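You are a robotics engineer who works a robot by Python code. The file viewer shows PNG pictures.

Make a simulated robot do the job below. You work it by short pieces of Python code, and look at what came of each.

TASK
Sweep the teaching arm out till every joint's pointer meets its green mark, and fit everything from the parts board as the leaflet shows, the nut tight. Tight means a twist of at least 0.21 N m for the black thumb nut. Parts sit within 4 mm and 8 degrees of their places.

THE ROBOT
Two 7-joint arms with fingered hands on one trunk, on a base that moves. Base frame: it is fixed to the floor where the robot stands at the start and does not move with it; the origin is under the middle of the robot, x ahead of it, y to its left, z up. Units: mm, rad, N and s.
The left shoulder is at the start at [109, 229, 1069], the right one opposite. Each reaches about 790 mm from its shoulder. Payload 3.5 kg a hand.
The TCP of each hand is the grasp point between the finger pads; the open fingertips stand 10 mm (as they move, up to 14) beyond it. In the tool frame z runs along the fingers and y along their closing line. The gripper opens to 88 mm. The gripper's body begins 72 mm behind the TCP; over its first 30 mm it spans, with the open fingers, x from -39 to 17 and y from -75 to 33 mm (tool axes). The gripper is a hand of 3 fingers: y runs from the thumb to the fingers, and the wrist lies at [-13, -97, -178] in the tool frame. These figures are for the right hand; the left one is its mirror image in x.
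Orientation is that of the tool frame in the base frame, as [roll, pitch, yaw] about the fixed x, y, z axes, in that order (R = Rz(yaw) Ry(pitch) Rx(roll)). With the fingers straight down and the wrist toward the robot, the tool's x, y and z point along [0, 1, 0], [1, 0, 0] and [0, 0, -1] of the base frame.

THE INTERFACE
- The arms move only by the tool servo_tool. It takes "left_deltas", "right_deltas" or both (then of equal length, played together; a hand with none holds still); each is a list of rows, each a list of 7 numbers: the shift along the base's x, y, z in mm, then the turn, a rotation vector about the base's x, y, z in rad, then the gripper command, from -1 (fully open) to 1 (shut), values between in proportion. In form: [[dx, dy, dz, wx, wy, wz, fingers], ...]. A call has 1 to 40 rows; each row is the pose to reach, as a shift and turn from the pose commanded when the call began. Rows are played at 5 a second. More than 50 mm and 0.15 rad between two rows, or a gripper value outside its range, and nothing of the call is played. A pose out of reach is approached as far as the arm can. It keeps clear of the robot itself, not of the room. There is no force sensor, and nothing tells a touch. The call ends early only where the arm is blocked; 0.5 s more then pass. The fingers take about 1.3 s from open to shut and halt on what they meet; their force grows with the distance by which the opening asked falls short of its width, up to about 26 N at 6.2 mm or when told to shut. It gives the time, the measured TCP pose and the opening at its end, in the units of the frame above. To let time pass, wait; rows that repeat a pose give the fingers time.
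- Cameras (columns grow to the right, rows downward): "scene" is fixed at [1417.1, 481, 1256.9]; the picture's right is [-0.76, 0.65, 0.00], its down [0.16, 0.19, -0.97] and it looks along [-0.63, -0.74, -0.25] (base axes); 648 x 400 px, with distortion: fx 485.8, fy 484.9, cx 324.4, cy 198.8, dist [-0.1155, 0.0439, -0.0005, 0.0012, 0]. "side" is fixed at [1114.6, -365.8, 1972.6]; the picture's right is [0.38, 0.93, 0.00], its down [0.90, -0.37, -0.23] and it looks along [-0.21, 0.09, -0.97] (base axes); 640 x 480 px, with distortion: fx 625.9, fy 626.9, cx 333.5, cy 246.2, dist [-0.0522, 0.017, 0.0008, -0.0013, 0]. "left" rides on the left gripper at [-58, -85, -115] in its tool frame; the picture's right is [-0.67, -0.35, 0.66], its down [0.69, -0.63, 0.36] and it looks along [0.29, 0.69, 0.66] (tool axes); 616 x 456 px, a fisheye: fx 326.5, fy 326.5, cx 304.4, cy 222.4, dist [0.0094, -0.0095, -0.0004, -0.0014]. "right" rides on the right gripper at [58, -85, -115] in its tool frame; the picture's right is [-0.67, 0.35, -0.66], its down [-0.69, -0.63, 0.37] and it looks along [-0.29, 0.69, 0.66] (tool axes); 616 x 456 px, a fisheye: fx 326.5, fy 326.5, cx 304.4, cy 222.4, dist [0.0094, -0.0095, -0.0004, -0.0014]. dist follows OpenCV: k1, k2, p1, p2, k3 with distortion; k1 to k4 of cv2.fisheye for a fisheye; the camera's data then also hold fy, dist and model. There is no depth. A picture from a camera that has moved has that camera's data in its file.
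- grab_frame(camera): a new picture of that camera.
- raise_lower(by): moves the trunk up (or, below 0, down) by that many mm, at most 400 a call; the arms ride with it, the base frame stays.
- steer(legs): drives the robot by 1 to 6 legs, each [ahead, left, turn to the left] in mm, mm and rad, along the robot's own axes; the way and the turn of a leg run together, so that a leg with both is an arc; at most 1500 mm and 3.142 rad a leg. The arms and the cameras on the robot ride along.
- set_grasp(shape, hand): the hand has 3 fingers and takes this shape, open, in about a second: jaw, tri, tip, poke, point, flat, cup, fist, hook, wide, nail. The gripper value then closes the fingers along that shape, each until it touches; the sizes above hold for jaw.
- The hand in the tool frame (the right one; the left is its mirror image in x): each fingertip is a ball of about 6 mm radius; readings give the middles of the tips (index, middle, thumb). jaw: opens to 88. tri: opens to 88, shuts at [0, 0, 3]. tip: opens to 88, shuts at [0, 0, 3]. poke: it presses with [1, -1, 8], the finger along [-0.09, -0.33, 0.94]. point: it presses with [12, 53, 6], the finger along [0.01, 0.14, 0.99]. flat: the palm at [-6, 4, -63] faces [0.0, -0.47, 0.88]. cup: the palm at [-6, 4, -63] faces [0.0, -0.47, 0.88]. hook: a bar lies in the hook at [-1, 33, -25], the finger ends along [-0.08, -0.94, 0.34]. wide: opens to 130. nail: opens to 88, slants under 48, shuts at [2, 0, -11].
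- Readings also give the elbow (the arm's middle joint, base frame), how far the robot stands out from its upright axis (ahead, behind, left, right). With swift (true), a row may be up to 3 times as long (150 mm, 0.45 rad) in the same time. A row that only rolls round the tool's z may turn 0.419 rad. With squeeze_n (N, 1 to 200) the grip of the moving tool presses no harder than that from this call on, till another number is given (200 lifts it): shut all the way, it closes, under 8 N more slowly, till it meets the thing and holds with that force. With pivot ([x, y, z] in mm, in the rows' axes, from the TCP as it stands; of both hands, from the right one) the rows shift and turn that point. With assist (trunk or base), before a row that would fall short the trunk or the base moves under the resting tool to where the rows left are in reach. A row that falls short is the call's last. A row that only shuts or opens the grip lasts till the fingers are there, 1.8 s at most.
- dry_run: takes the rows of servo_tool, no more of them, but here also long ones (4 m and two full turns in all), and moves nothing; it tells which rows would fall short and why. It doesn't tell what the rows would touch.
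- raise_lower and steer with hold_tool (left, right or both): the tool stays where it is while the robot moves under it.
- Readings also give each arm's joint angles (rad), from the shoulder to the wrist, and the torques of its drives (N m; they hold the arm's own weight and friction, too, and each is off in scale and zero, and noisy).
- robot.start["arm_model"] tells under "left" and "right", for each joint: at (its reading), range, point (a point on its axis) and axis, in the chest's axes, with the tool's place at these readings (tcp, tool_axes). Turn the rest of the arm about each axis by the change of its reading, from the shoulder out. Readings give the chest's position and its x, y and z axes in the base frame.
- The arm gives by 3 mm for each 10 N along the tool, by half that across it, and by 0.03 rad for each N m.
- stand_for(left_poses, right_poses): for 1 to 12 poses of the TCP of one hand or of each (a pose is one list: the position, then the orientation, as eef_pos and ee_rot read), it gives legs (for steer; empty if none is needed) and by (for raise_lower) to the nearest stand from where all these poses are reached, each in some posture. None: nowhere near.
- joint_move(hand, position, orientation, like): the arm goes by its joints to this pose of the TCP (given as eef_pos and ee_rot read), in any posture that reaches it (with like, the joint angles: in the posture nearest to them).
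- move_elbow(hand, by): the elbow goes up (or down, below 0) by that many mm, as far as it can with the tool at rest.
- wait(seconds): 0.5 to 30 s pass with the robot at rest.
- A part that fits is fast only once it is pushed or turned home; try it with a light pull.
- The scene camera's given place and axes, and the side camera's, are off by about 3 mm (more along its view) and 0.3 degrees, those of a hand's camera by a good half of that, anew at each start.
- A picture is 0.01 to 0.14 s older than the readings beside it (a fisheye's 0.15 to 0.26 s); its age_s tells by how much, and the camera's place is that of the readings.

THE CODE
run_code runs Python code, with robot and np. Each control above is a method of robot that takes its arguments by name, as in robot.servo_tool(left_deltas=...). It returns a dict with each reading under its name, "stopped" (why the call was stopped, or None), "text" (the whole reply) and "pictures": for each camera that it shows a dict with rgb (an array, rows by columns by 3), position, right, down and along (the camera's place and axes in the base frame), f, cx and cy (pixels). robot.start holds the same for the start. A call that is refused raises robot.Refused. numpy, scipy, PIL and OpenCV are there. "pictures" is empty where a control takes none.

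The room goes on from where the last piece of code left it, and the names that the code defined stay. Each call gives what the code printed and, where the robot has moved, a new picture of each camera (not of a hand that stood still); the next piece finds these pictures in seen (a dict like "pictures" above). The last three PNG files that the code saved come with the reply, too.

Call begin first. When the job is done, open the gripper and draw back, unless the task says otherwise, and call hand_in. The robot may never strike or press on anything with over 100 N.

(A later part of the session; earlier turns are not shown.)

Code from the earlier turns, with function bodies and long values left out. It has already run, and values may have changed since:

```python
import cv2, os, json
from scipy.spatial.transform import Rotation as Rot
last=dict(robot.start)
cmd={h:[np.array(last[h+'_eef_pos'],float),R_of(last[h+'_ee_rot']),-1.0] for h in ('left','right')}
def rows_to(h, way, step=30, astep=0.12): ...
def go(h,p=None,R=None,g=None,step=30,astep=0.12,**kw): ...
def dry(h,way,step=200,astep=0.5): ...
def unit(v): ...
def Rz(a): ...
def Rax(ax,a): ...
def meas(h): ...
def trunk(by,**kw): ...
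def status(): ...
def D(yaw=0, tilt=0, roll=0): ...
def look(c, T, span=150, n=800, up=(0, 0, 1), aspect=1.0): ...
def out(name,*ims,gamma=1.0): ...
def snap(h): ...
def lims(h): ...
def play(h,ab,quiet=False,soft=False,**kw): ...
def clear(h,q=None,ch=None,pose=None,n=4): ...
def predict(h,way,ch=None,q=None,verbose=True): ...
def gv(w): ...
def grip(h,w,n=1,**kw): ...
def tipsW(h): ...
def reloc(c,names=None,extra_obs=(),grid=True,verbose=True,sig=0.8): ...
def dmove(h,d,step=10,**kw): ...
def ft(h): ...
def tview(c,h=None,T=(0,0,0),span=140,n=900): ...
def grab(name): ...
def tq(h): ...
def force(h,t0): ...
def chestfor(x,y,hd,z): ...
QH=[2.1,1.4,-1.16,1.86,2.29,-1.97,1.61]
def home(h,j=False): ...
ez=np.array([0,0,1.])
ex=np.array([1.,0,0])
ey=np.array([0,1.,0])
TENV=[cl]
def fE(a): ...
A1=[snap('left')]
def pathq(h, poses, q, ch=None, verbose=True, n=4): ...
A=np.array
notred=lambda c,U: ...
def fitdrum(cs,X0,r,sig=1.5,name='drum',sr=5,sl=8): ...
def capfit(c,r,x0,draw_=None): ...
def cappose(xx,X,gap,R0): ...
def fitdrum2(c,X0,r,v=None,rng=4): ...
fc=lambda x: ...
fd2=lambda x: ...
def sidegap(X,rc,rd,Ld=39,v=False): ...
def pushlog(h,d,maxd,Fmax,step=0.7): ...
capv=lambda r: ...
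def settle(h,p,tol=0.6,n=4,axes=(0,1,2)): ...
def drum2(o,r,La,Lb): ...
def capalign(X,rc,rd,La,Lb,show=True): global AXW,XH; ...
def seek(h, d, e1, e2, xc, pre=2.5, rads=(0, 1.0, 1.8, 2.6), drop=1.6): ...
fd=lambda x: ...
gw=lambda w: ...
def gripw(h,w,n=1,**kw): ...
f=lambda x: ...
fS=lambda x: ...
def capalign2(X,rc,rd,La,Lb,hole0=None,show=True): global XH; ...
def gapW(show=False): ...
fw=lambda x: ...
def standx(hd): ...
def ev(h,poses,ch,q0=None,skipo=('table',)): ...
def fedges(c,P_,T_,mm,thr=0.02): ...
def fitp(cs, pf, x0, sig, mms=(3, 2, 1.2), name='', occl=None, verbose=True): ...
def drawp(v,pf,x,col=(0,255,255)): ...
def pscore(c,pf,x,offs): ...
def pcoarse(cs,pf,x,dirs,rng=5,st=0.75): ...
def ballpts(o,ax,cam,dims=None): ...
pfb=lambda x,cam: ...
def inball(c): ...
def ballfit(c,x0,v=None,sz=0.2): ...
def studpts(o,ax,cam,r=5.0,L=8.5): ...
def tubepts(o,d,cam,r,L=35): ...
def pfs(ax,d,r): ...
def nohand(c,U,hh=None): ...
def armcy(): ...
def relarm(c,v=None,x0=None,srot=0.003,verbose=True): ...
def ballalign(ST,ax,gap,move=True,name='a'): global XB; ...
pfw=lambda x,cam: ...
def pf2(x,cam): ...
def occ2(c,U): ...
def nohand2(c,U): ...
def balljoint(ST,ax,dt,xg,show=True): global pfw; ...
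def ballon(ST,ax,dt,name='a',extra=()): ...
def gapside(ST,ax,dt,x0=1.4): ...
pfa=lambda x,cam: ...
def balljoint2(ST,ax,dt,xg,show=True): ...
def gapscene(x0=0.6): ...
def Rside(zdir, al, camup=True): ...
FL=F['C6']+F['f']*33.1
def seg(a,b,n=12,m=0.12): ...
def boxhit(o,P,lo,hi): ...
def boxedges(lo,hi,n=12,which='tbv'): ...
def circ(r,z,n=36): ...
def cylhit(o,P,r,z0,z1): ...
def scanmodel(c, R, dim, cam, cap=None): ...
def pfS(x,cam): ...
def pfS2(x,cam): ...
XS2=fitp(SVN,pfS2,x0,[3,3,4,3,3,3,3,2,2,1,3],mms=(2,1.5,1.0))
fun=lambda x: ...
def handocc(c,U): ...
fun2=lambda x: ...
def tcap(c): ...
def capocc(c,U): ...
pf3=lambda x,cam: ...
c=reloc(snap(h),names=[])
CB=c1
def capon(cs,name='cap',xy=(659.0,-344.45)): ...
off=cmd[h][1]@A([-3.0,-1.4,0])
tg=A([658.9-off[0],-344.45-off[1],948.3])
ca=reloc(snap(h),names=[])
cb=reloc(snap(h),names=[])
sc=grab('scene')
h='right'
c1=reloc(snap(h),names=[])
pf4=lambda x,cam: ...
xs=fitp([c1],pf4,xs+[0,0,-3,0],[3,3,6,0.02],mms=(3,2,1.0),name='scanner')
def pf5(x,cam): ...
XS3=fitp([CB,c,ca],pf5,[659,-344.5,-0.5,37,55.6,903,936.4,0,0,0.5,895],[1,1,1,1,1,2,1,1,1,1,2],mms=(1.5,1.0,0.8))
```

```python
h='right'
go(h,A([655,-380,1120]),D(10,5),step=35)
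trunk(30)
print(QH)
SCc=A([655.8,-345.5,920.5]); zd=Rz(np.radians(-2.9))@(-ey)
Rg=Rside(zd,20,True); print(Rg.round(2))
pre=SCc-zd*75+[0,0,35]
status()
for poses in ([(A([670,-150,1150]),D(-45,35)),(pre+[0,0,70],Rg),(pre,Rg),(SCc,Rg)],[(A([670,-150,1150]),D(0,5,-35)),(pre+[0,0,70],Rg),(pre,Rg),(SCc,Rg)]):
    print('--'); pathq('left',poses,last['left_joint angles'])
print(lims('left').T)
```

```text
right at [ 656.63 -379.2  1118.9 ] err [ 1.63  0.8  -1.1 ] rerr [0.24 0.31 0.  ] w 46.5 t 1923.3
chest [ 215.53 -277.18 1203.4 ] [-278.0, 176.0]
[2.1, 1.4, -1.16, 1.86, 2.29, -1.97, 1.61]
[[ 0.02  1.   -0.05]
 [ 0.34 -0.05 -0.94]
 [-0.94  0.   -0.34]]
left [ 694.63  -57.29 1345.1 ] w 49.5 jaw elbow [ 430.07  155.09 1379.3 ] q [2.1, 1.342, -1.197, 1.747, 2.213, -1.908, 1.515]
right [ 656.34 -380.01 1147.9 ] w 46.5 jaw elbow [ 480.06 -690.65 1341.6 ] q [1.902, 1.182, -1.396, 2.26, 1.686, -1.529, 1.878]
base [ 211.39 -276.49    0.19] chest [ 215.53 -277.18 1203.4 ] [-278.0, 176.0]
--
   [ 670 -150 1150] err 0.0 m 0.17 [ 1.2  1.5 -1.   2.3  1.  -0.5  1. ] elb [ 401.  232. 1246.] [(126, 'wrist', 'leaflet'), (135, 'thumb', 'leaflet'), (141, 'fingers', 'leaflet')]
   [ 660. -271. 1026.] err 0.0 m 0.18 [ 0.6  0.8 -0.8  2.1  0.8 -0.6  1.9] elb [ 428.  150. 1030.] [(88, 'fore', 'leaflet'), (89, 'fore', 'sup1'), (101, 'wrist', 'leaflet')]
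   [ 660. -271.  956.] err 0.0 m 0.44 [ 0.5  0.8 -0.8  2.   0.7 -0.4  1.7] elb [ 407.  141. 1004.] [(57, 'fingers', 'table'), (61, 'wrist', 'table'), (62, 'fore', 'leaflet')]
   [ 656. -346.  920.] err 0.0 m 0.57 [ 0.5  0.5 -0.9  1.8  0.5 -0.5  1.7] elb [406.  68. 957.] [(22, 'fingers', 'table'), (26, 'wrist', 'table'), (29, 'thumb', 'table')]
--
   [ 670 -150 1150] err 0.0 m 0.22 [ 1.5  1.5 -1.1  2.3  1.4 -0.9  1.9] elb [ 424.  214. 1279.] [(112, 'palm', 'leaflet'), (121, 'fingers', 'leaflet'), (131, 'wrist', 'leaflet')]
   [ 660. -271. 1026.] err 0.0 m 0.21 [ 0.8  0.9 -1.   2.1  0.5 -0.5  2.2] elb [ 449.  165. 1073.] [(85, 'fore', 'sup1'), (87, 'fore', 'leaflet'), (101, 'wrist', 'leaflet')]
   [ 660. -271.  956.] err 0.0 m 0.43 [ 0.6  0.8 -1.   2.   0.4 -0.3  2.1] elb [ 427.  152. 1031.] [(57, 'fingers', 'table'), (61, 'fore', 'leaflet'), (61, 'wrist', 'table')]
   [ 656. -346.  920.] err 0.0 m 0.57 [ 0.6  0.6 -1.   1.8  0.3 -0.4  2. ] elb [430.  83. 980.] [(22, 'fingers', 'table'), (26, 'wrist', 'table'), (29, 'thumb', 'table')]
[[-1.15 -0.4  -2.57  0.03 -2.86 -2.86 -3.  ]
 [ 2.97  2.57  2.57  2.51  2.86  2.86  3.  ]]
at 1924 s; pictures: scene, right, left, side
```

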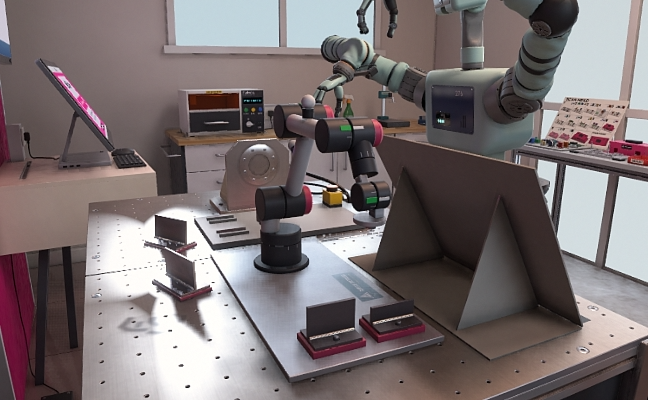

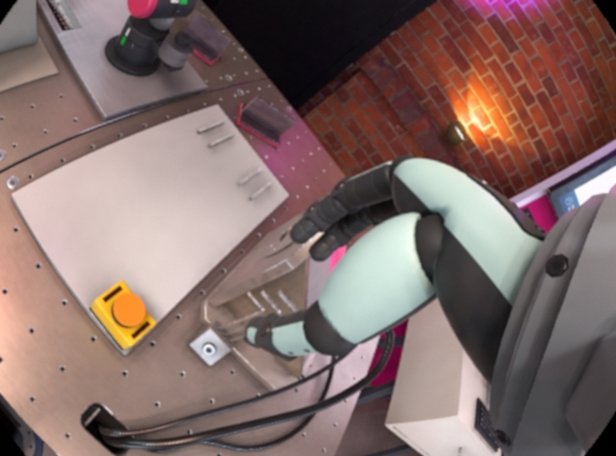

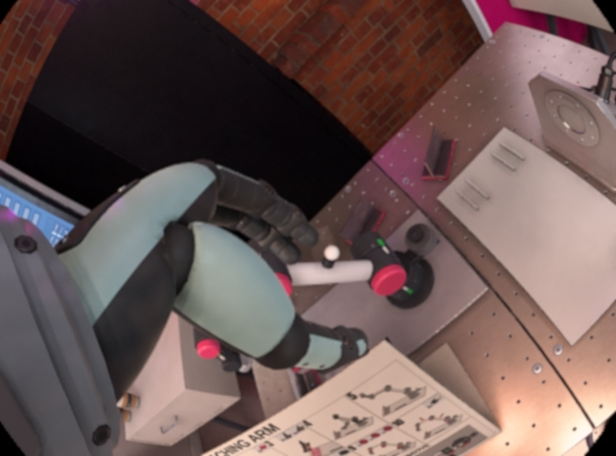

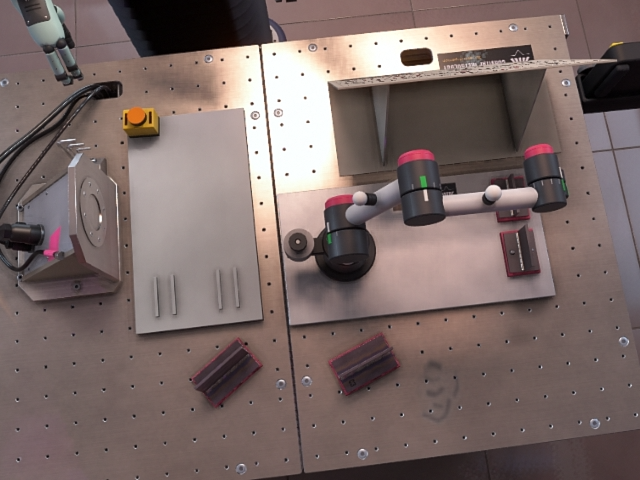

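```python
home('right')
h='left'
Rg=Rside(zd,19,True)
SCg=SCc-zd*2.5+[0,0,0.5]
way=[(A([670,-150,1180]),D(0,5,-35),gv(70)),(pre+[0,0,70],Rg,None)]
r=dry(h,way)
if 'every row' in r['text']:
    play(h,rows_to(h,way,30,0.12))
status(); print(clear(h))
```

```text
right at [ 650.48 -490.54 1349.9 ] err [-1.63 -0.53  1.5 ] rerr [ 0.29 -0.02  0.01] w 46.5 t 1926.8
every row is in reach
left fingertips at the last pose, as now bent (base frame): [[587.0, -457.0, 1030.0], [588.0, -454.0, 1016.0], [528.0, -436.0, 1025.0]]
left at [ 658.35 -271.3  1024.8 ] err [-1.25 -0.71 -0.7 ] rerr [ 0.07  0.1  -0.06] w 70.3 t 1930.7
left [ 658.35 -271.3  1024.8 ] w 70.3 jaw elbow [ 447.01  168.64 1076.6 ] q [0.782, 0.939, -0.967, 2.133, 0.489, -0.476, 2.239]
right [ 650.63 -490.7  1349.8 ] w 46.5 jaw elbow [ 400.63 -727.19 1394.2 ] q [2.251, 1.424, -1.307, 1.88, 2.304, -1.901, 1.588]
base [ 211.41 -276.58    0.19] chest [ 214.47 -277.48 1203.6 ] [-278.0, 176.0]
[(88, 'fore', 'sup1'), (90, 'fore', 'leaflet'), (103, 'wrist', 'leaflet'), (125, 'fingers', 'fixture')]
at 1931 s; pictures: scene, right, left, side
```

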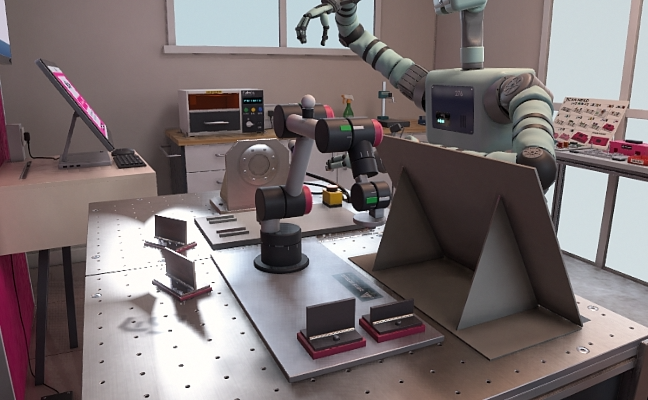

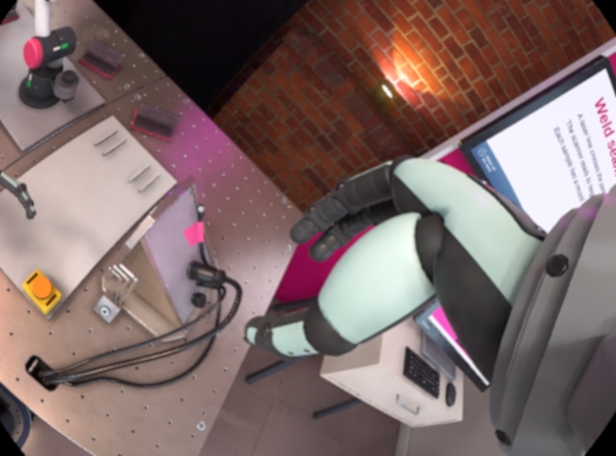

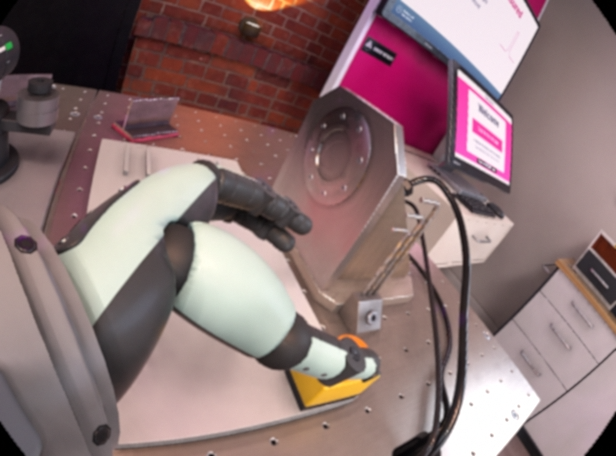

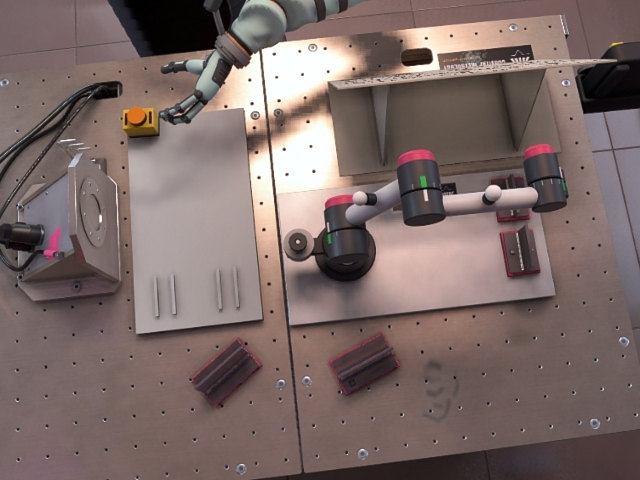

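```python
h='left'
p1=SCg-zd*48+[0,0,12]
predict(h,[(pre,None,None),(p1,None,None),(SCg,None,None)])
play(h,rows_to(h,[(pre,None,None),(p1,None,None)],15,0.12))
print(clear(h))
c=reloc(snap(h),names=[]); sd=grab('side')
DIM=[36.2,55.8,8.0,42.9,15.9,13.5,0.4]
pf6=lambda x,cam: scanmodel(A([x[0],x[1],x[3]]),Rz(np.radians(x[2])),DIM,cam,cap=(15.9,13.5))
xs=fitp([c,sd],pf6,[655.8,-345.5,-2.9,893.5],[2,2,3,1],mms=(2,1.5,1.0),name='scanner')
print('tips',tipsW(h))
out('lc',drawp(look(c,SCc,span=130,n=800),pf6,xs),drawp(look(sd,SCc+[0,30,0],span=200,n=800),pf6,xs))
```

```text
pred left err 0.0 margin 0.44 q [ 0.63  0.57 -1.02  1.81  0.24 -0.39  2.11] elbow [432.34  86.62 985.22] [(22, 'fingers', 'table'), (24, 'wrist', 'table'), (29, 'thumb', 'table'), (37, 'fore', 'table')]
left at [ 658.36 -298.02  934.  ] err [ 0.01 -2.95  1.  ] rerr [ 0.07  0.1  -0.06] w 70.3 t 1932.8
[(38, 'fingers', 'table'), (39, 'wrist', 'table'), (45, 'thumb', 'table'), (52, 'fore', 'table')]
reloc n 3 [ 0.23 -0.65  0.26] [-0.01 -0.    0.  ] rms 0.03715184982529073 tcp [ 658.27 -298.75  934.51] tcp-cmd [-0.08 -3.69  1.51]
scanner [ 656.05 -345.36   -2.3   894.86] n [128, 146] med px 0.37
tips [[ 699.5  -304.28  937.9 ]
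 [ 699.53 -301.24  923.92]
 [ 615.87 -298.79  933.48]]
at 1933 s; pictures: scene, left, side, lc.png
```

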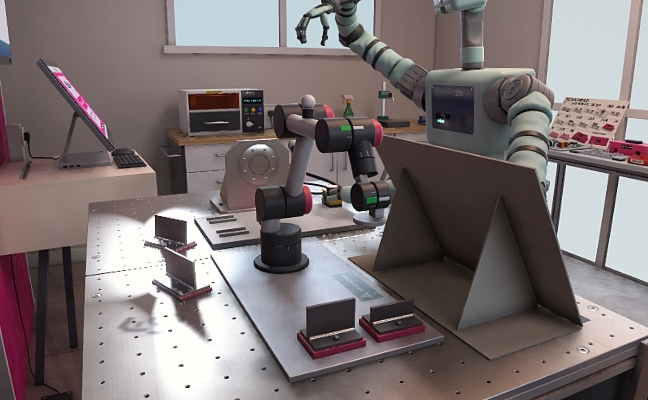

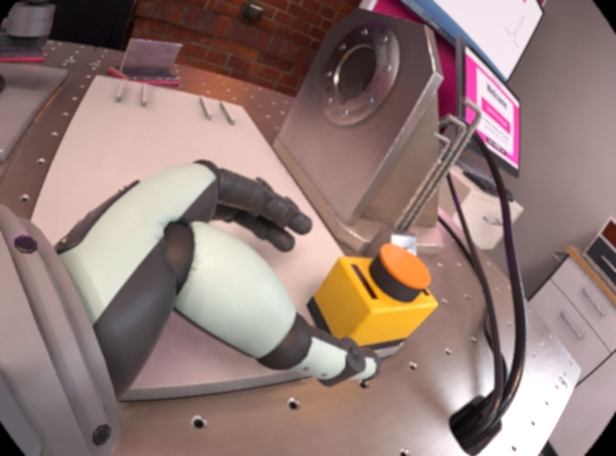

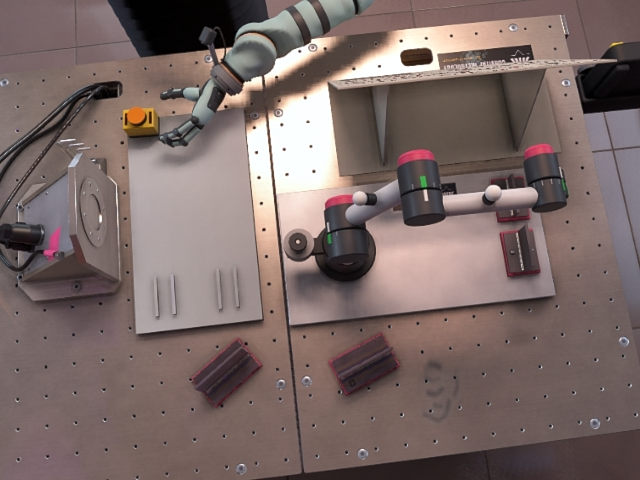

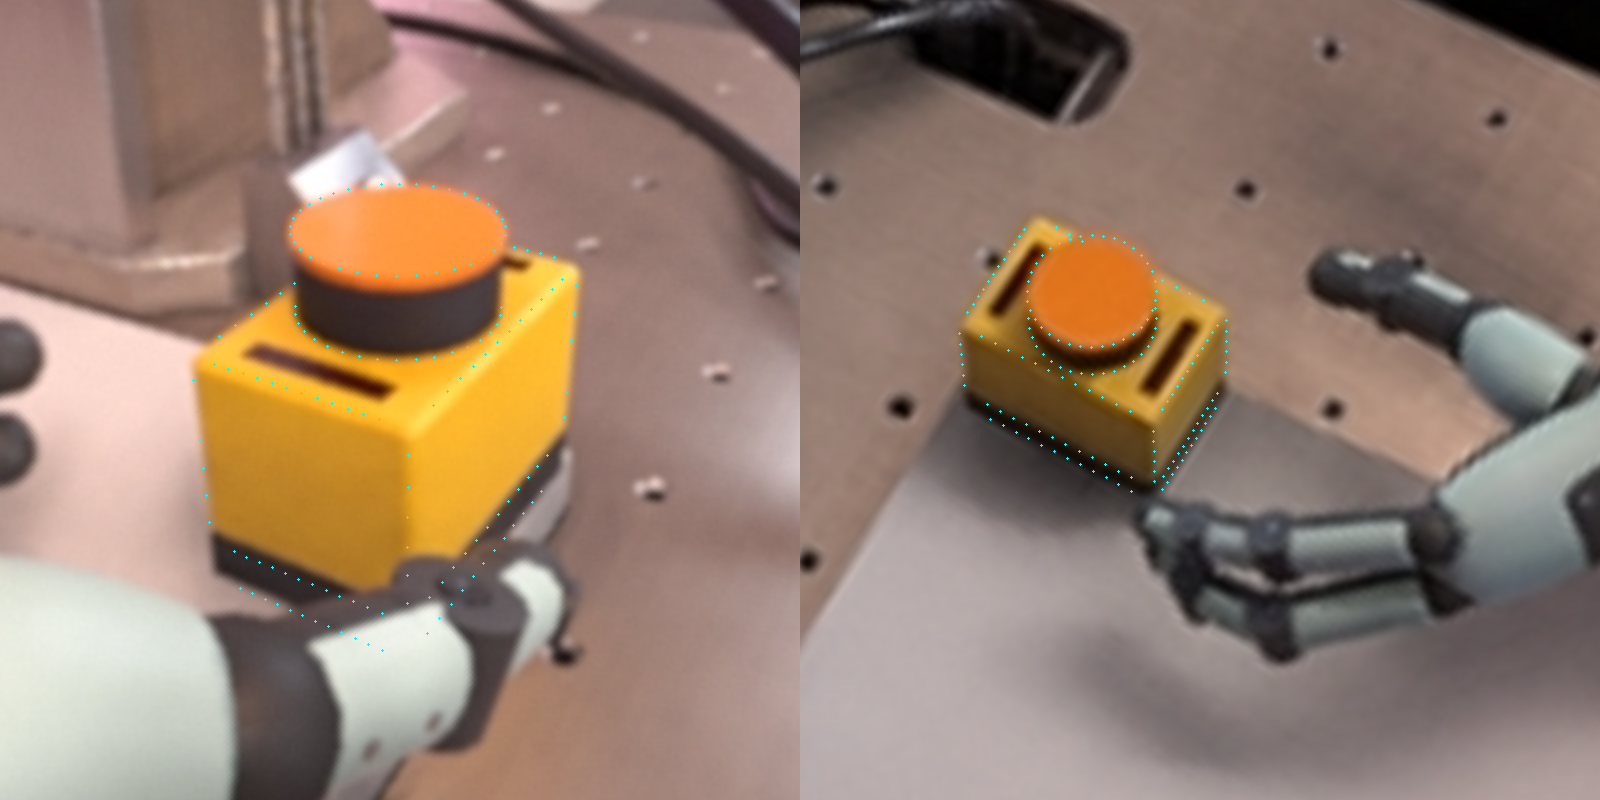

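```python
h='left'
SCg=A([656.0,-345.4,921.5])-zd*2.5+Rg[:,1]*0.8
go(h,SCg-zd*6+[0,0,2],step=10)
settle(h,SCg,tol=0.8)
print(tipsW(h)); t0=tq(h)
grip(h,46,n=1)
grip(h,0,n=2,squeeze_n=18); ft(h); print(tipsW(h),force(h,t0))
c=reloc(snap(h),names=[]); sd=grab('side')
out('lc',look(c,SCc,span=130,n=800),look(sd,SCc+[0,30,0],span=200,n=800))
```

```text
left at [ 656.31 -340.09  925.4 ] err [-0.92 -3.14  1.9 ] rerr [ 0.07 -0.03  0.15] w 70.3 t 1934.7
settled [ 656.7  -342.58  921.8 ] cmd [ 657.23 -339.96  921.61]
[[ 697.85 -348.68  925.79]
 [ 697.91 -345.65  911.82]
 [ 614.21 -343.51  921.18]]
left at [ 656.77 -342.45  921.8 ] err [-0.46 -2.5   0.19] rerr [ 0.07 -0.03  0.15] w 44.1 t 1937.2
left at [ 656.84 -342.33  922.  ] err [-0.39 -2.37  0.39] rerr [ 0.07 -0.03  0.15] w 30.7 t 1938.6
left tips [[-5.2, 21.5, 2.7], [9.0, 22.5, 4.3], [0.5, -23.3, 1.7]] w 30.7 tq [11.99, 1.92, 3.47, 5.66, -0.05, 0.36, -0.04]
[[ 678.11 -347.61  926.04]
 [ 679.26 -344.53  912.1 ]
 [ 633.5  -342.66  920.96]] [ 1.36 -3.21 -1.98]
reloc n 4 [-0.35  0.32  2.79] [ 0.07  0.01 -0.15] rms 3.942295205828524 tcp [ 656.65 -342.56  924.72] tcp-cmd [-0.58 -2.6   3.11]
at 1939 s; pictures: scene, left, side, lc.png
```

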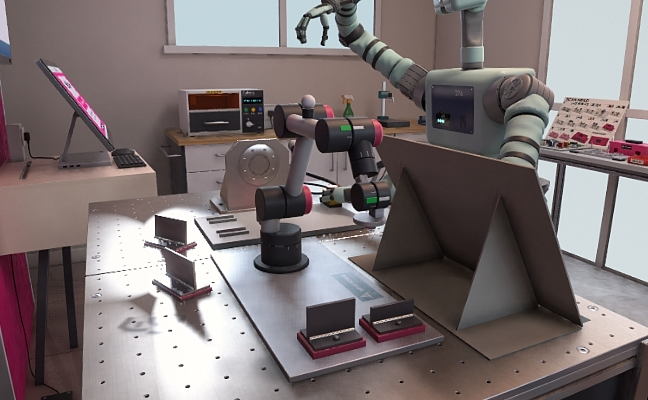

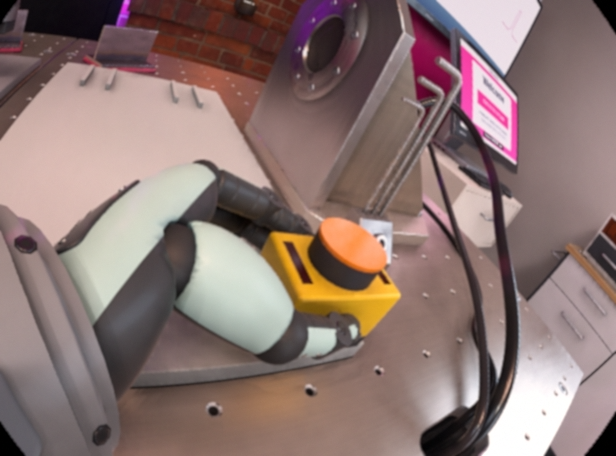

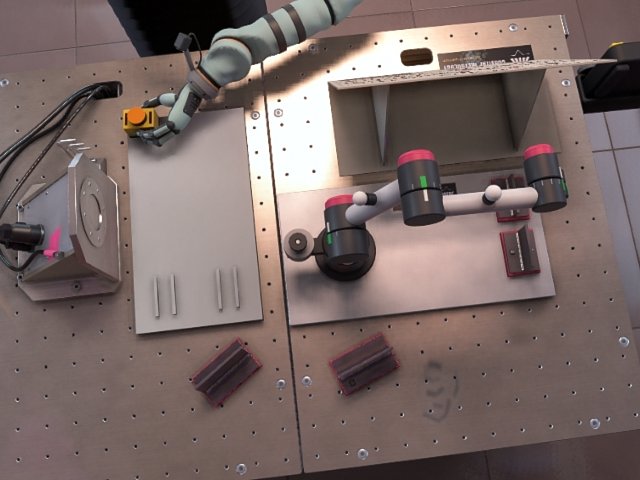

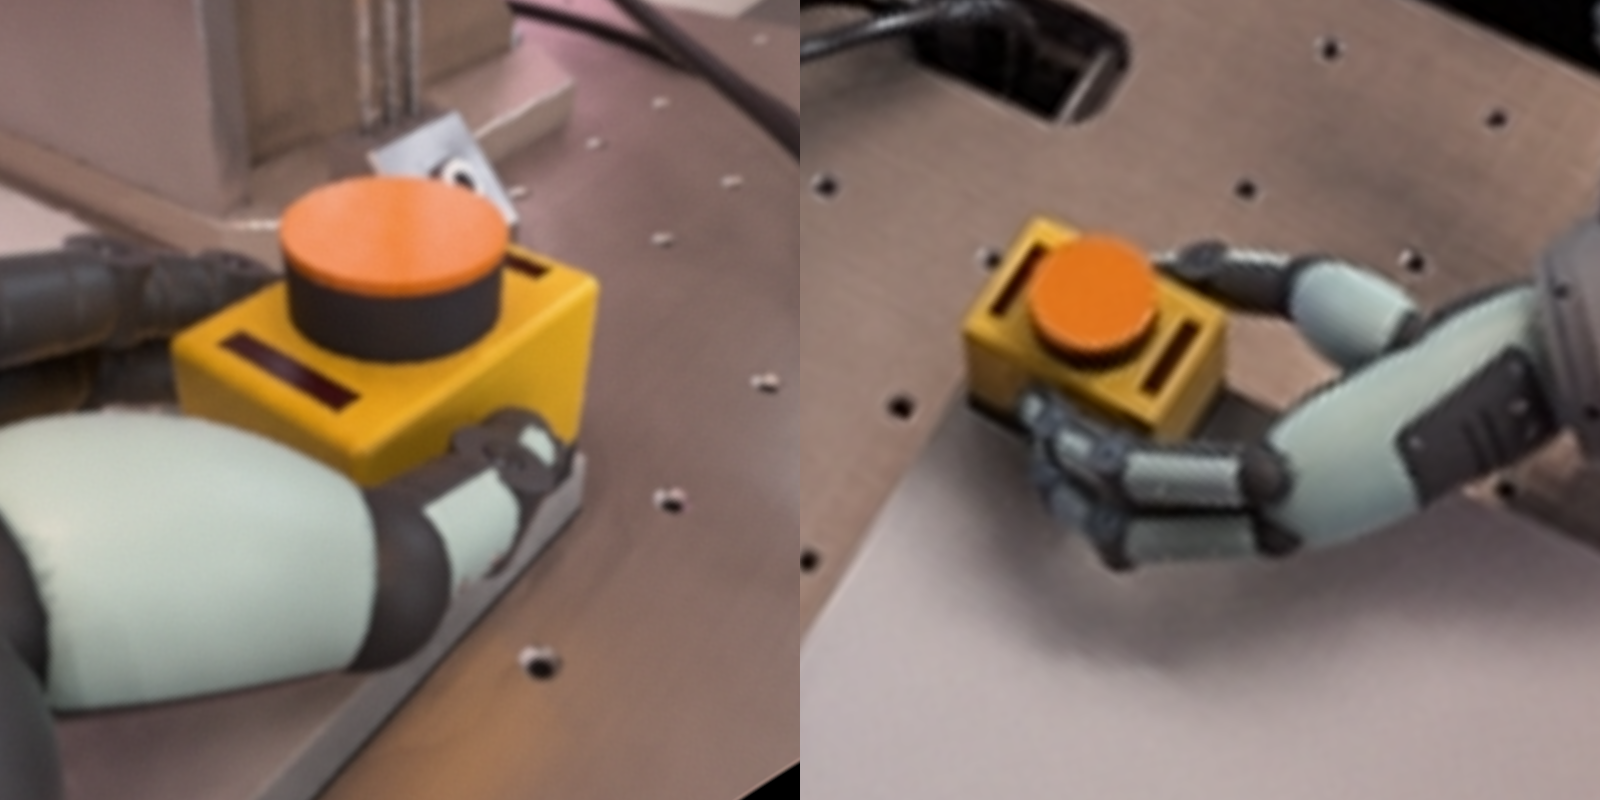

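```python
h='left'
c0=grab(h); pT,RT_=c0['tool']
RS0=RT_.T@Rz(np.radians(-2.3)); PS0=RT_.T@(A([656.05,-345.36,894.3])+[0,0,27]-pT)   # reference point: 27 mm from the plate face
DIM=[36.2,55.8,7.4,42.2,15.9,13.5,0.4]
def spose(x,tool):
    p,R=tool; Rs=R@Rot.from_rotvec(np.radians(x[3:6])).as_matrix()@RS0; return p+R@(PS0+x[:3])-27*Rs[:,2],Rs
def pfH(tool):
    def pf(x,cam):
        c_,Rs=spose(x,tool); return scanmodel(c_,Rs,DIM,cam,cap=(15.9,13.5))
    return pf
def handmask(c,U):
    if c.get('name')!='left': return np.ones(len(U),bool)
    poly=np.array([[150,200],[200,215],[240,235],[270,262],[288,290],[297,310],[330,310],[352,310],[364,322],[362,345],[340,356],[290,370],[150,370]],np.float32)
    return np.array([cv2.pointPolygonTest(poly,(float(u[0]),float(u[1])),False)<0 for u in U])
xh0=fitp([c0,sd],pfH(c0['tool']),np.zeros(6),[2,2,2,2,2,2],mms=(2,1.2,0.8),name='on board',occl=handmask)
dmove(h,[0,0,20],step=5)
c=snap(h); sd=grab('side'); ft(h)
xh=fitp([c,sd],pfH(c['tool']),xh0,[2,2,2,3,3,3],mms=(2,1.2,0.8),name='lifted',occl=handmask)
out('lc',drawp(look(c0,c0['tool'][0],span=110,n=640),pfH(c0['tool']),xh0),drawp(look(c,c['tool'][0],span=110,n=640),pfH(c['tool']),xh),drawp(look(sd,c['tool'][0],span=130,n=640),pfH(c['tool']),xh))
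```

```text
on board [ 0.44  0.22 -0.66  1.28 -0.42  0.9 ] n [97, 151] med px 0.29
left at [ 657.47 -342.36  942.1 ] err [ 0.24 -2.4   0.49] rerr [ 0.07 -0.03  0.15] w 30.6 t 1940.2
left tips [[-5.3, 20.8, 3.4], [9.0, 22.5, 4.3], [0.5, -23.3, 1.7]] w 30.6 tq [13.57, 2.63, 4.12, 6.06, -0.04, 0.65, 0.11]
lifted [ 0.45 -0.13 -1.03  1.23 -0.25  0.77] n [97, 159] med px 0.34
at 1941 s; pictures: scene, left, side, lc.png
```

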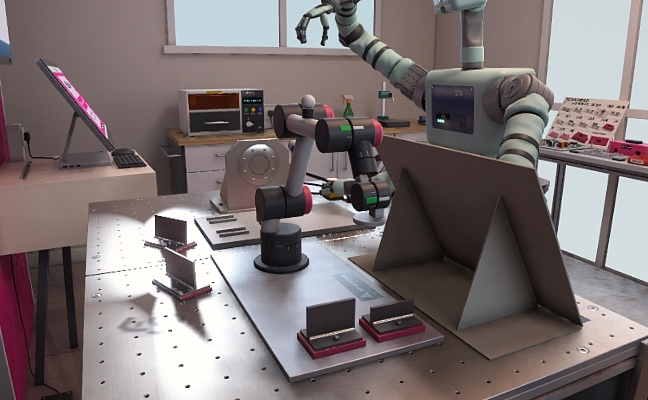

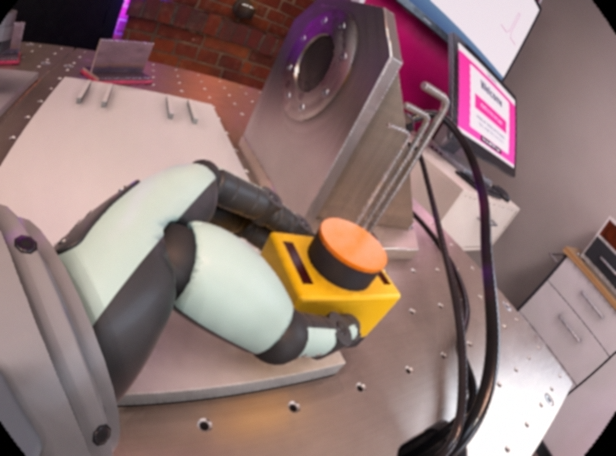

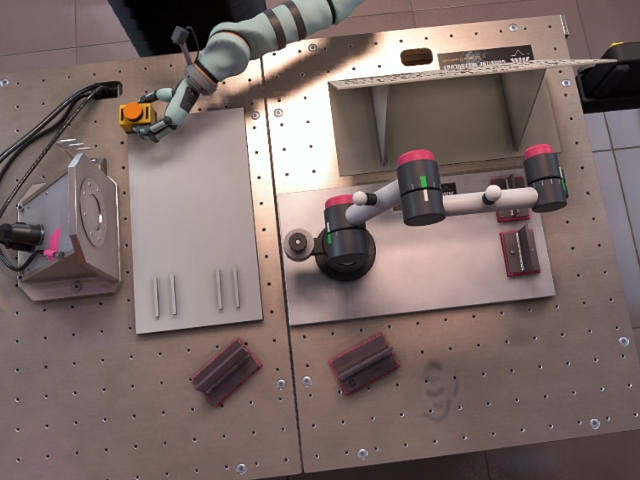

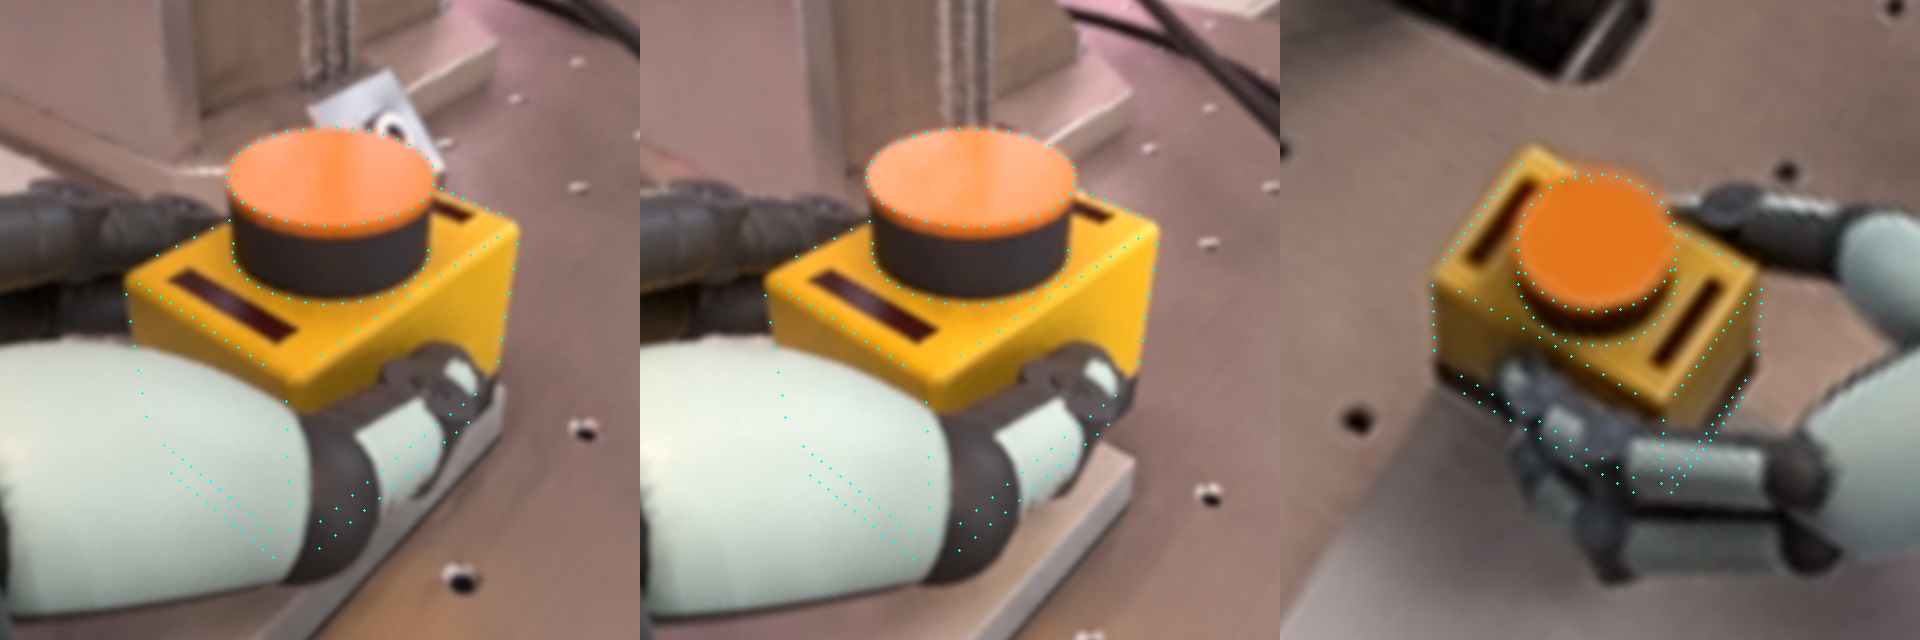

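```python
h='left'; XH0=xh.copy()
Rc1=Rside(ex,19,True)
for sg in (1,-1):
    poses=[(A([657,-320,1060]),Rg),(A([680,-250,1150]),Rside(unit([1,-1,0]),19,True)),(A([720,-180,1230]),Rc1)]+[(A([740,-160,1260]),Rax(ex,sg*np.radians(a))@Rc1) for a in (60,120,180)]
    print('--',sg); qe=pathq(h,poses,last['left_joint angles'])
    if sg==-1: qm=qe
    else: qp=qe
print(np.round(Rax(ex,np.pi)@Rc1-Rside(ex,-19,False),2))
```

```text
-- 1
   [ 657 -320 1060] err 0.0 m 0.39 [ 0.8  0.8 -0.9  2.1  0.6 -0.7  2.2] elb [ 474.  124. 1057.] [(64, 'fingers', 'fixture'), (69, 'fingers', 'table'), (71, 'wrist', 'table')]
   [ 680 -250 1150] err 0.0 m 0.14 [ 0.7  0.2 -0.6  2.4  0.4 -2.1  2.6] elb [451. -27. 967.] [(42, 'upper', 'table'), (49, 'fore', 'table'), (101, 'fingers', 'fixture')]
   [ 720 -180 1230] err 0.0 m 0.15 [ 1.  -0.2 -0.3  2.  -0.2 -2.4  2.7] elb [ 475. -159. 1024.] [(43, 'upper', 'table'), (50, 'fore', 'table'), (112, 'upper', 'leaflet')]
   [ 740 -160 1260] err 0.0 m 0.2 [ 1.   0.3 -0.7  2.  -0.3 -2.2  2.1] elb [ 523.   -8. 1048.] [(82, 'upper', 'sup1'), (83, 'upper', 'leaflet'), (86, 'upper', 'table')]
   [ 740 -160 1260] err 0.0 m 0.33 [ 1.2  0.9 -1.2  2.2 -0.4 -1.7  1.6] elb [ 516.  131. 1164.] [(84, 'upper', 'leaflet'), (84, 'upper', 'sup1'), (91, 'fore', 'leaflet')]
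   [ 740 -160 1260] err 0.0 m 0.23 [ 1.7  1.3 -1.7  2.3 -0.4 -1.   0.8] elb [ 454.  185. 1303.] [(90, 'cam', 'leaflet'), (123, 'fore', 'sup1'), (130, 'fore', 'leaflet')]
-- -1
   [ 657 -320 1060] err 0.0 m 0.39 [ 0.8  0.8 -0.9  2.1  0.6 -0.7  2.2] elb [ 474.  124. 1057.] [(64, 'fingers', 'fixture'), (69, 'fingers', 'table'), (71, 'wrist', 'table')]
   [ 680 -250 1150] err 0.0 m 0.14 [ 0.7  0.2 -0.6  2.4  0.4 -2.1  2.6] elb [451. -27. 967.] [(42, 'upper', 'table'), (49, 'fore', 'table'), (101, 'fingers', 'fixture')]
   [ 720 -180 1230] err 0.0 m 0.15 [ 1.  -0.2 -0.3  2.  -0.2 -2.4  2.7] elb [ 475. -159. 1024.] [(43, 'upper', 'table'), (50, 'fore', 'table'), (112, 'upper', 'leaflet')]
   [ 740 -160 1260] err 144.9 m 0.0 [ 1.4 -0.4  0.5  2.1  0.  -2.5  3. ] elb [ 503. -208. 1117.] [(95, 'upper', 'table'), (102, 'fore', 'table'), (112, 'fingers', 'leaflet')]
   [ 740 -160 1260] err 338.0 m 0.0 [ 2.8 -0.4  2.6  2.2 -0.3 -1.8  2.5] elb [ 386. -283. 1378.] [(111, 'fingers', 'leaflet'), (120, 'palm', 'leaflet'), (149, 'cam', 'leaflet')]
   [ 740 -160 1260] err 312.0 m 0.0 [ 2.7 -0.4  2.6  2.3  0.8 -2.3  3. ] elb [ 404. -273. 1378.] [(101, 'cam', 'leaflet'), (151, 'wrist', 'leaflet'), (160, 'palm', 'leaflet')]
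[[0. 0. 0.]
 [0. 0. 0.]
 [0. 0. 0.]]
at 1941 s; pictures: none, as the robot has not moved
```

```python
h='left'
def RR_(yaw,roll,al=19):
    d=Rz(np.radians(yaw))@ex; return Rax(d,np.radians(roll))@Rside(d,al,True)
poses=[(A([657,-320,1060]),Rg),(A([680,-280,1150]),RR_(-80,30)),(A([700,-250,1220]),RR_(-60,80)),(A([730,-220,1270]),RR_(-35,130)),(A([760,-180,1290]),RR_(0,180))]
qp=pathq(h,poses,last['left_joint angles'])
for z in (1200,1245,1290):
    ch=chestfor(883,890,-90,z); Rf=Rside(-ey,-19,False); print('chest',z)
    st=A([883+96,890-550,1290+z-1203])
    pathq(h,[(A([960,440,1250]),Rf),(A([930,400,1100]),Rf),(A([914,370,1022]),Rf),(A([914,309,1022]),Rf),(A([914,309,1040]),Rf)],qp,ch)
```

```text
[ 657 -320 1060] err 0.0 m 0.39 [ 0.8  0.8 -0.9  2.1  0.6 -0.7  2.2] elb [ 474.  124. 1057.] [(64, 'fingers', 'fixture'), (69, 'fingers', 'table'), (71, 'wrist', 'table')]
   [ 680 -280 1150] err 0.0 m 0.25 [ 0.7  0.7 -0.7  2.3  0.2 -0.8  2.1] elb [ 454.  119. 1028.] [(97, 'upper', 'table'), (100, 'fingers', 'fixture'), (104, 'fore', 'table')]
   [ 700 -250 1220] err 0.0 m 0.24 [ 0.7  0.6 -0.6  2.2 -0.7 -0.6  1.9] elb [ 445.   97. 1003.] [(77, 'upper', 'table'), (84, 'fore', 'table'), (113, 'fore', 'sup1')]
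   [ 730 -220 1270] err 0.0 m 0.33 [ 0.9  0.8 -0.7  2.1 -1.2 -0.5  1.6] elb [ 473.  140. 1076.] [(82, 'upper', 'table'), (89, 'fore', 'table'), (99, 'fore', 'sup1')]
   [ 760 -180 1290] err 0.0 m 0.32 [ 1.5  1.2 -1.2  2.2 -0.2 -0.8  0.5] elb [ 474.  180. 1261.] [(101, 'fore', 'sup1'), (102, 'cam', 'leaflet'), (104, 'fore', 'leaflet')]
chest 1200
   [ 960  440 1250] err 23.5 m 0.0 [ 1.4  1.2 -1.2  2.5 -0.1 -1.2  0.4] elb [1342.  627. 1234.] [(101, 'fingers', 'tarm'), (109, 'thumb', 'tarm'), (136, 'palm', 'tarm')]
   [ 930  400 1100] err 0.3 m 0.0 [ 1.1  0.9 -1.4  2.2 -0.6 -1.1  0.5] elb [1304.  607. 1122.] [(58, 'fingers', 'tarm'), (65, 'thumb', 'tarm'), (102, 'cam', 'table')]
   [ 914  370 1022] err 0.0 m 0.38 [ 1.   0.8 -1.5  1.9 -0.9 -1.1  0.7] elb [1272.  604. 1078.] [(24, 'cam', 'table'), (39, 'fingers', 'tarm'), (47, 'thumb', 'tarm')]
   [ 914  309 1022] err 0.0 m 0.68 [ 1.1  0.7 -1.5  1.7 -1.  -1.   0.9] elb [1253.  588. 1088.] [(24, 'cam', 'table'), (24, 'fingers', 'tarm'), (32, 'thumb', 'tarm')]
   [ 914  309 1040] err 0.0 m 0.79 [ 1.1  0.7 -1.4  1.7 -0.9 -1.   0.8] elb [1258.  586. 1097.] [(6, 'fingers', 'tarm'), (14, 'thumb', 'tarm'), (33, 'cam', 'table')]
chest 1245
   [ 960  440 1250] err 0.0 m 0.04 [ 1.2  1.2 -1.3  2.5 -0.3 -1.2  0.5] elb [1340.  637. 1246.] [(146, 'fingers', 'tarm'), (151, 'thumb', 'tarm'), (175, 'palm', 'tarm')]
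   [ 930  400 1100] err 0.0 m 0.09 [ 1.   0.9 -1.5  2.1 -0.8 -1.1  0.6] elb [1295.  625. 1142.] [(58, 'fingers', 'tarm'), (65, 'thumb', 'tarm'), (102, 'cam', 'table')]
   [ 914  370 1022] err 0.0 m 0.53 [ 0.9  0.7 -1.5  1.7 -1.  -1.1  0.9] elb [1257.  623. 1100.] [(24, 'cam', 'table'), (39, 'fingers', 'tarm'), (47, 'thumb', 'tarm')]
   [ 914  309 1022] err 0.0 m 0.86 [ 1.   0.6 -1.5  1.5 -1.1 -1.   1. ] elb [1233.  604. 1110.] [(24, 'cam', 'table'), (24, 'fingers', 'tarm'), (32, 'thumb', 'tarm')]
   [ 914  309 1040] err 0.0 m 0.97 [ 1.   0.7 -1.5  1.5 -1.1 -1.   1. ] elb [1239.  602. 1119.] [(6, 'fingers', 'tarm'), (14, 'thumb', 'tarm'), (33, 'cam', 'table')]
chest 1290
   [ 960  440 1250] err 0.0 m 0.11 [ 1.1  1.1 -1.4  2.4 -0.5 -1.1  0.5] elb [1337.  645. 1257.] [(152, 'fingers', 'tarm'), (157, 'thumb', 'tarm'), (193, 'fingers', 'leaflet')]
   [ 930  400 1100] err 0.0 m 0.17 [ 0.9  0.8 -1.5  1.9 -0.9 -1.1  0.8] elb [1285.  639. 1161.] [(58, 'fingers', 'tarm'), (65, 'thumb', 'tarm'), (102, 'cam', 'table')]
   [ 914  370 1022] err 0.0 m 0.68 [ 0.9  0.6 -1.5  1.5 -1.2 -1.1  1. ] elb [1239.  637. 1122.] [(24, 'cam', 'table'), (39, 'fingers', 'tarm'), (47, 'thumb', 'tarm')]
   [ 914  309 1022] err 0.0 m 0.92 [ 0.9  0.5 -1.5  1.3 -1.2 -1.   1.2] elb [1210.  617. 1132.] [(24, 'cam', 'table'), (24, 'fingers', 'tarm'), (32, 'thumb', 'tarm')]
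   [ 914  309 1040] err 0.0 m 0.94 [ 1.   0.6 -1.5  1.4 -1.2 -1.   1.1] elb [1219.  615. 1141.] [(6, 'fingers', 'tarm'), (14, 'thumb', 'tarm'), (33, 'cam', 'table')]
at 1941 s; pictures: none, as the robot has not moved
```

```python
h='left'
way=[(p,R,None) for p,R in poses]
r=dry(h,way)
if 'every row' in r['text']:
    play(h,rows_to(h,way[:1],15,0.1)); print(clear(h))
    play(h,rows_to(h,way[1:3],20,0.09)); print(clear(h))
    play(h,rows_to(h,way[3:],20,0.09)); print(clear(h))
status(); ft(h)
c=snap(h); sd=grab('side'); cr=grab('right'); sc=grab('scene')
xh=fitp([c],pfH(c['tool']),XH0,[1,1,1,3,3,3],mms=(2,1.2,0.8),name='turned',occl=handmask)
out('lc',drawp(look(c,c['tool'][0],span=110,n=480),pfH(c['tool']),xh),look(cr,c['tool'][0],span=130,n=480),look(sd,c['tool'][0],span=130,n=480),look(sc,c['tool'][0],span=130,n=480))
```

```text
every row is in reach
left fingertips at the last pose, as now bent (base frame): [[678.0, -405.0, 1287.0], [675.0, -405.0, 1301.0], [688.0, -362.0, 1291.0]]
left at [ 655.47 -321.82 1059.8 ] err [-1.53 -1.82 -0.2 ] rerr [ 0.07 -0.03  0.15] w 30.4 t 1943.1
[(89, 'fingers', 'fixture'), (103, 'fore', 'sup1'), (108, 'fore', 'leaflet'), (111, 'thumb', 'fixture')]
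left at [ 700.26 -252.72 1221.9 ] err [ 0.26 -2.72  1.9 ] rerr [-0.11 -0.21  0.06] w 30.3 t 1947.0
[(102, 'upper', 'table'), (109, 'fore', 'table'), (113, 'fore', 'sup1'), (118, 'fore', 'leaflet')]
left at [ 758.62 -183.07 1290.4 ] err [-1.38 -3.07  0.4 ] rerr [-0.32 -0.12 -0.12] w 30.0 t 1952.2
[(107, 'cam', 'leaflet'), (154, 'fore', 'leaflet'), (156, 'wrist', 'leaflet'), (163, 'fore', 'sup1')]
left [ 758.62 -183.07 1290.4 ] w 30.0 jaw elbow [ 470.43  177.29 1276.  ] q [1.564, 1.267, -1.326, 2.21, -0.218, -0.819, 0.55]
right [ 650.33 -490.37 1350.  ] w 46.5 jaw elbow [ 400.69 -724.47 1395.8 ] q [2.253, 1.424, -1.307, 1.88, 2.304, -1.902, 1.588]
base [ 211.41 -276.58    0.19] chest [ 213.4  -278.09 1202.1 ] [-278.0, 176.0]
left tips [[-5.3, 20.8, 3.4], [9.0, 22.5, 4.3], [0.7, -22.7, 2.0]] w 30.0 tq [14.28, 3.95, 5.02, -1.49, -0.28, -0.36, 0.02]
turned [ 0.34 -1.11 -2.04  1.    0.46 -0.06] n [94] med px 0.23
at 1953 s; pictures: scene, left, side, lc.png
```

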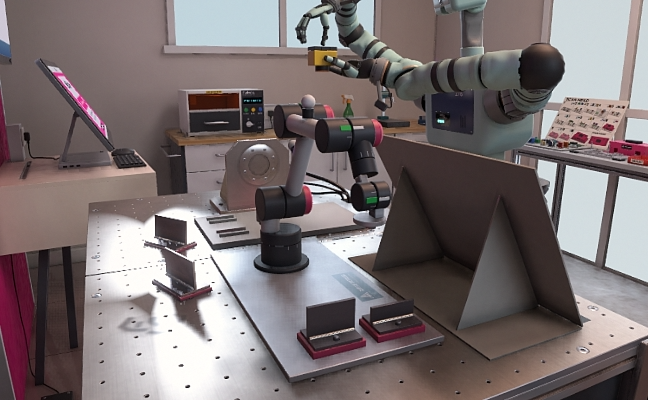

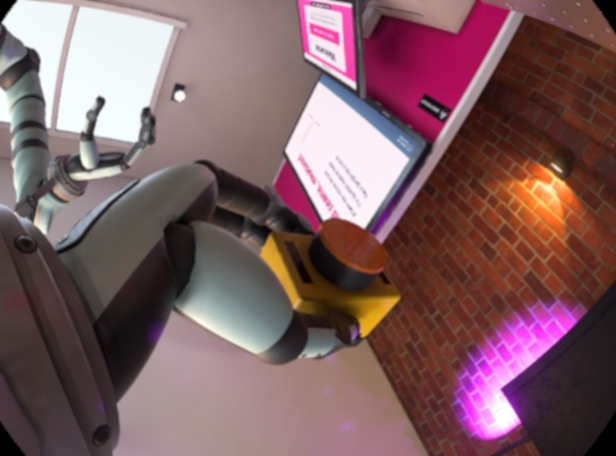

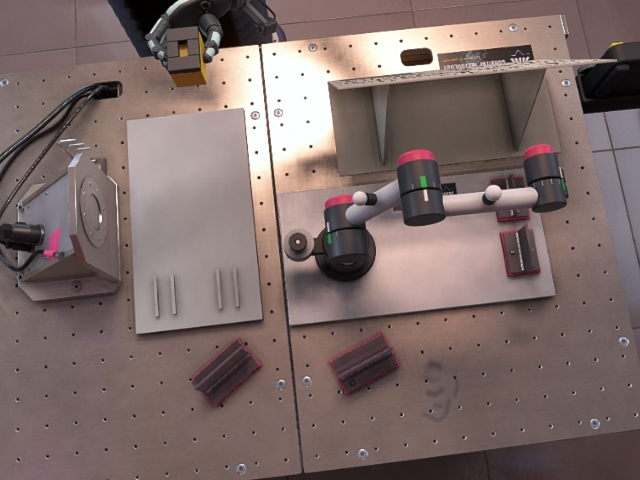

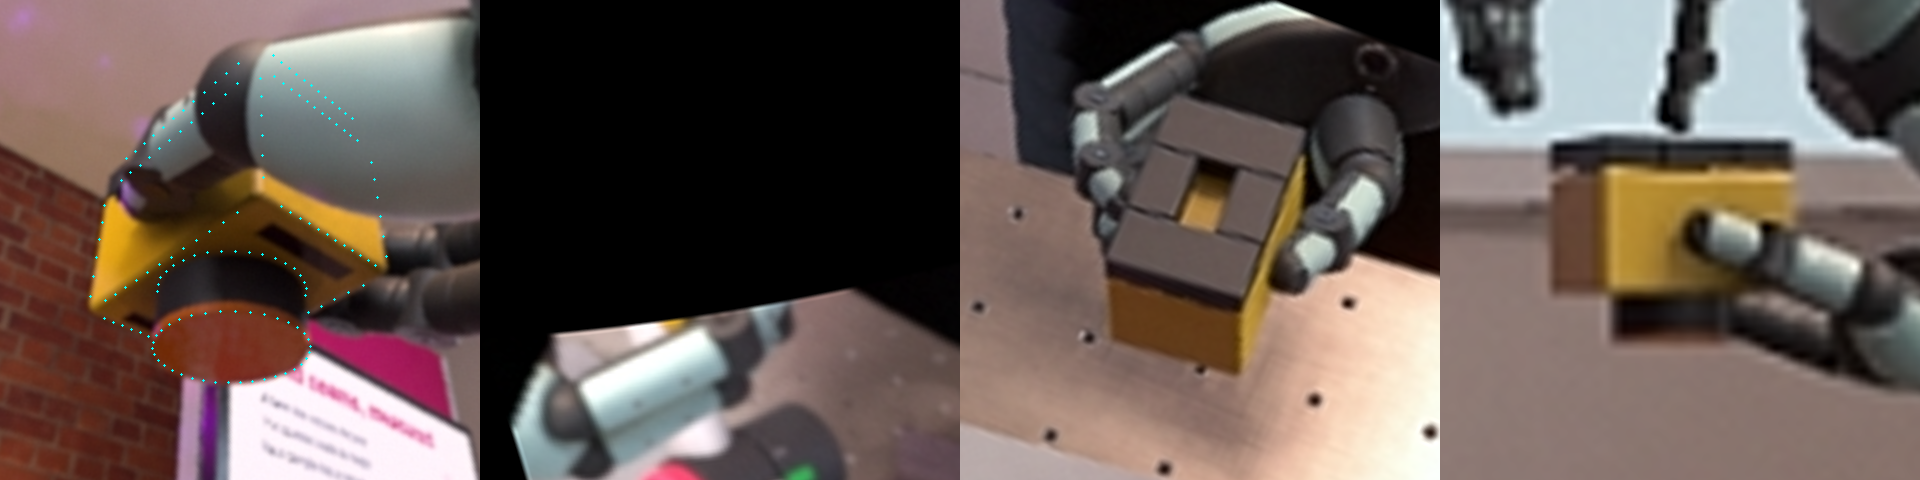

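```python
def scan2(c_,Rs,dim,cam):
    wx,wy,hp,hb,px,py,mx,my=dim; o=Rs.T@(cam-c_)
    lo=A([-wx/2,-wy/2,hp]);hi=A([wx/2,wy/2,hb]); lo2=A([-px/2,-py/2,0]);hi2=A([px/2,py/2,hp])
    P1,T1=boxedges(lo,hi); P2,T2=boxedges(lo2,hi2,which='b',n=16); P5,T5=boxedges(A([-mx/2,-my/2,0]),A([mx/2,my/2,hp]),which='b',n=8)
    P3,T3=circ(15.9,hb+13.5)
    P=np.vstack([P1,P2,P5,P3]);T=np.vstack([T1,T2,T5,T3])
    m=~boxhit(o,P,lo+0.3,hi-0.3)&~boxhit(o,P,lo2+0.3,hi2-0.3)&~cylhit(o,P,15.5,hb,hb+13.5)
    return c_+P@Rs.T,T@Rs.T,m
def pfD(tool):
    def pf(x,cam):
        c_,Rs=spose(x,tool); return scan2(c_,Rs,x[6:],cam)
    return pf
xd=fitp([c,sd,sc],pfD(c['tool']),np.r_[xh,36.2,55.8,7.4,42.2,36,55,11,21],[2,2,2,3,3,3,1,1,1,1,1,1,2,2],mms=(2,1.2,0.8),name='dims',occl=handmask)
out('lc',*[drawp(look(v,c['tool'][0],span=90,n=640),pfD(c['tool']),xd) for v in (c,sd,sc)])
print([ (v['name'],np.round(v['position'])) for v in TENV], type(A1))
out('tn',*[look(v,FL,span=70,n=480) for v in (list(TENV)+[A1])[:4]],gamma=0.7)
```

```text
dims [-0.87 -1.2  -1.66  0.96 -0.59 -0.7  36.85 55.85  7.81 40.98 37.79 55.04 11.09 21.69] n [75, 156, 154] med px 0.25
[('left', array([ 986.,  438., 1150.])), ('left', array([ 992.,  453., 1166.])), ('left', array([ 990.,  475., 1187.])), ('left', array([ 990.,  496., 1209.]))] <class 'list'>
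at 1953 s; pictures: lc.png, tn.png
```

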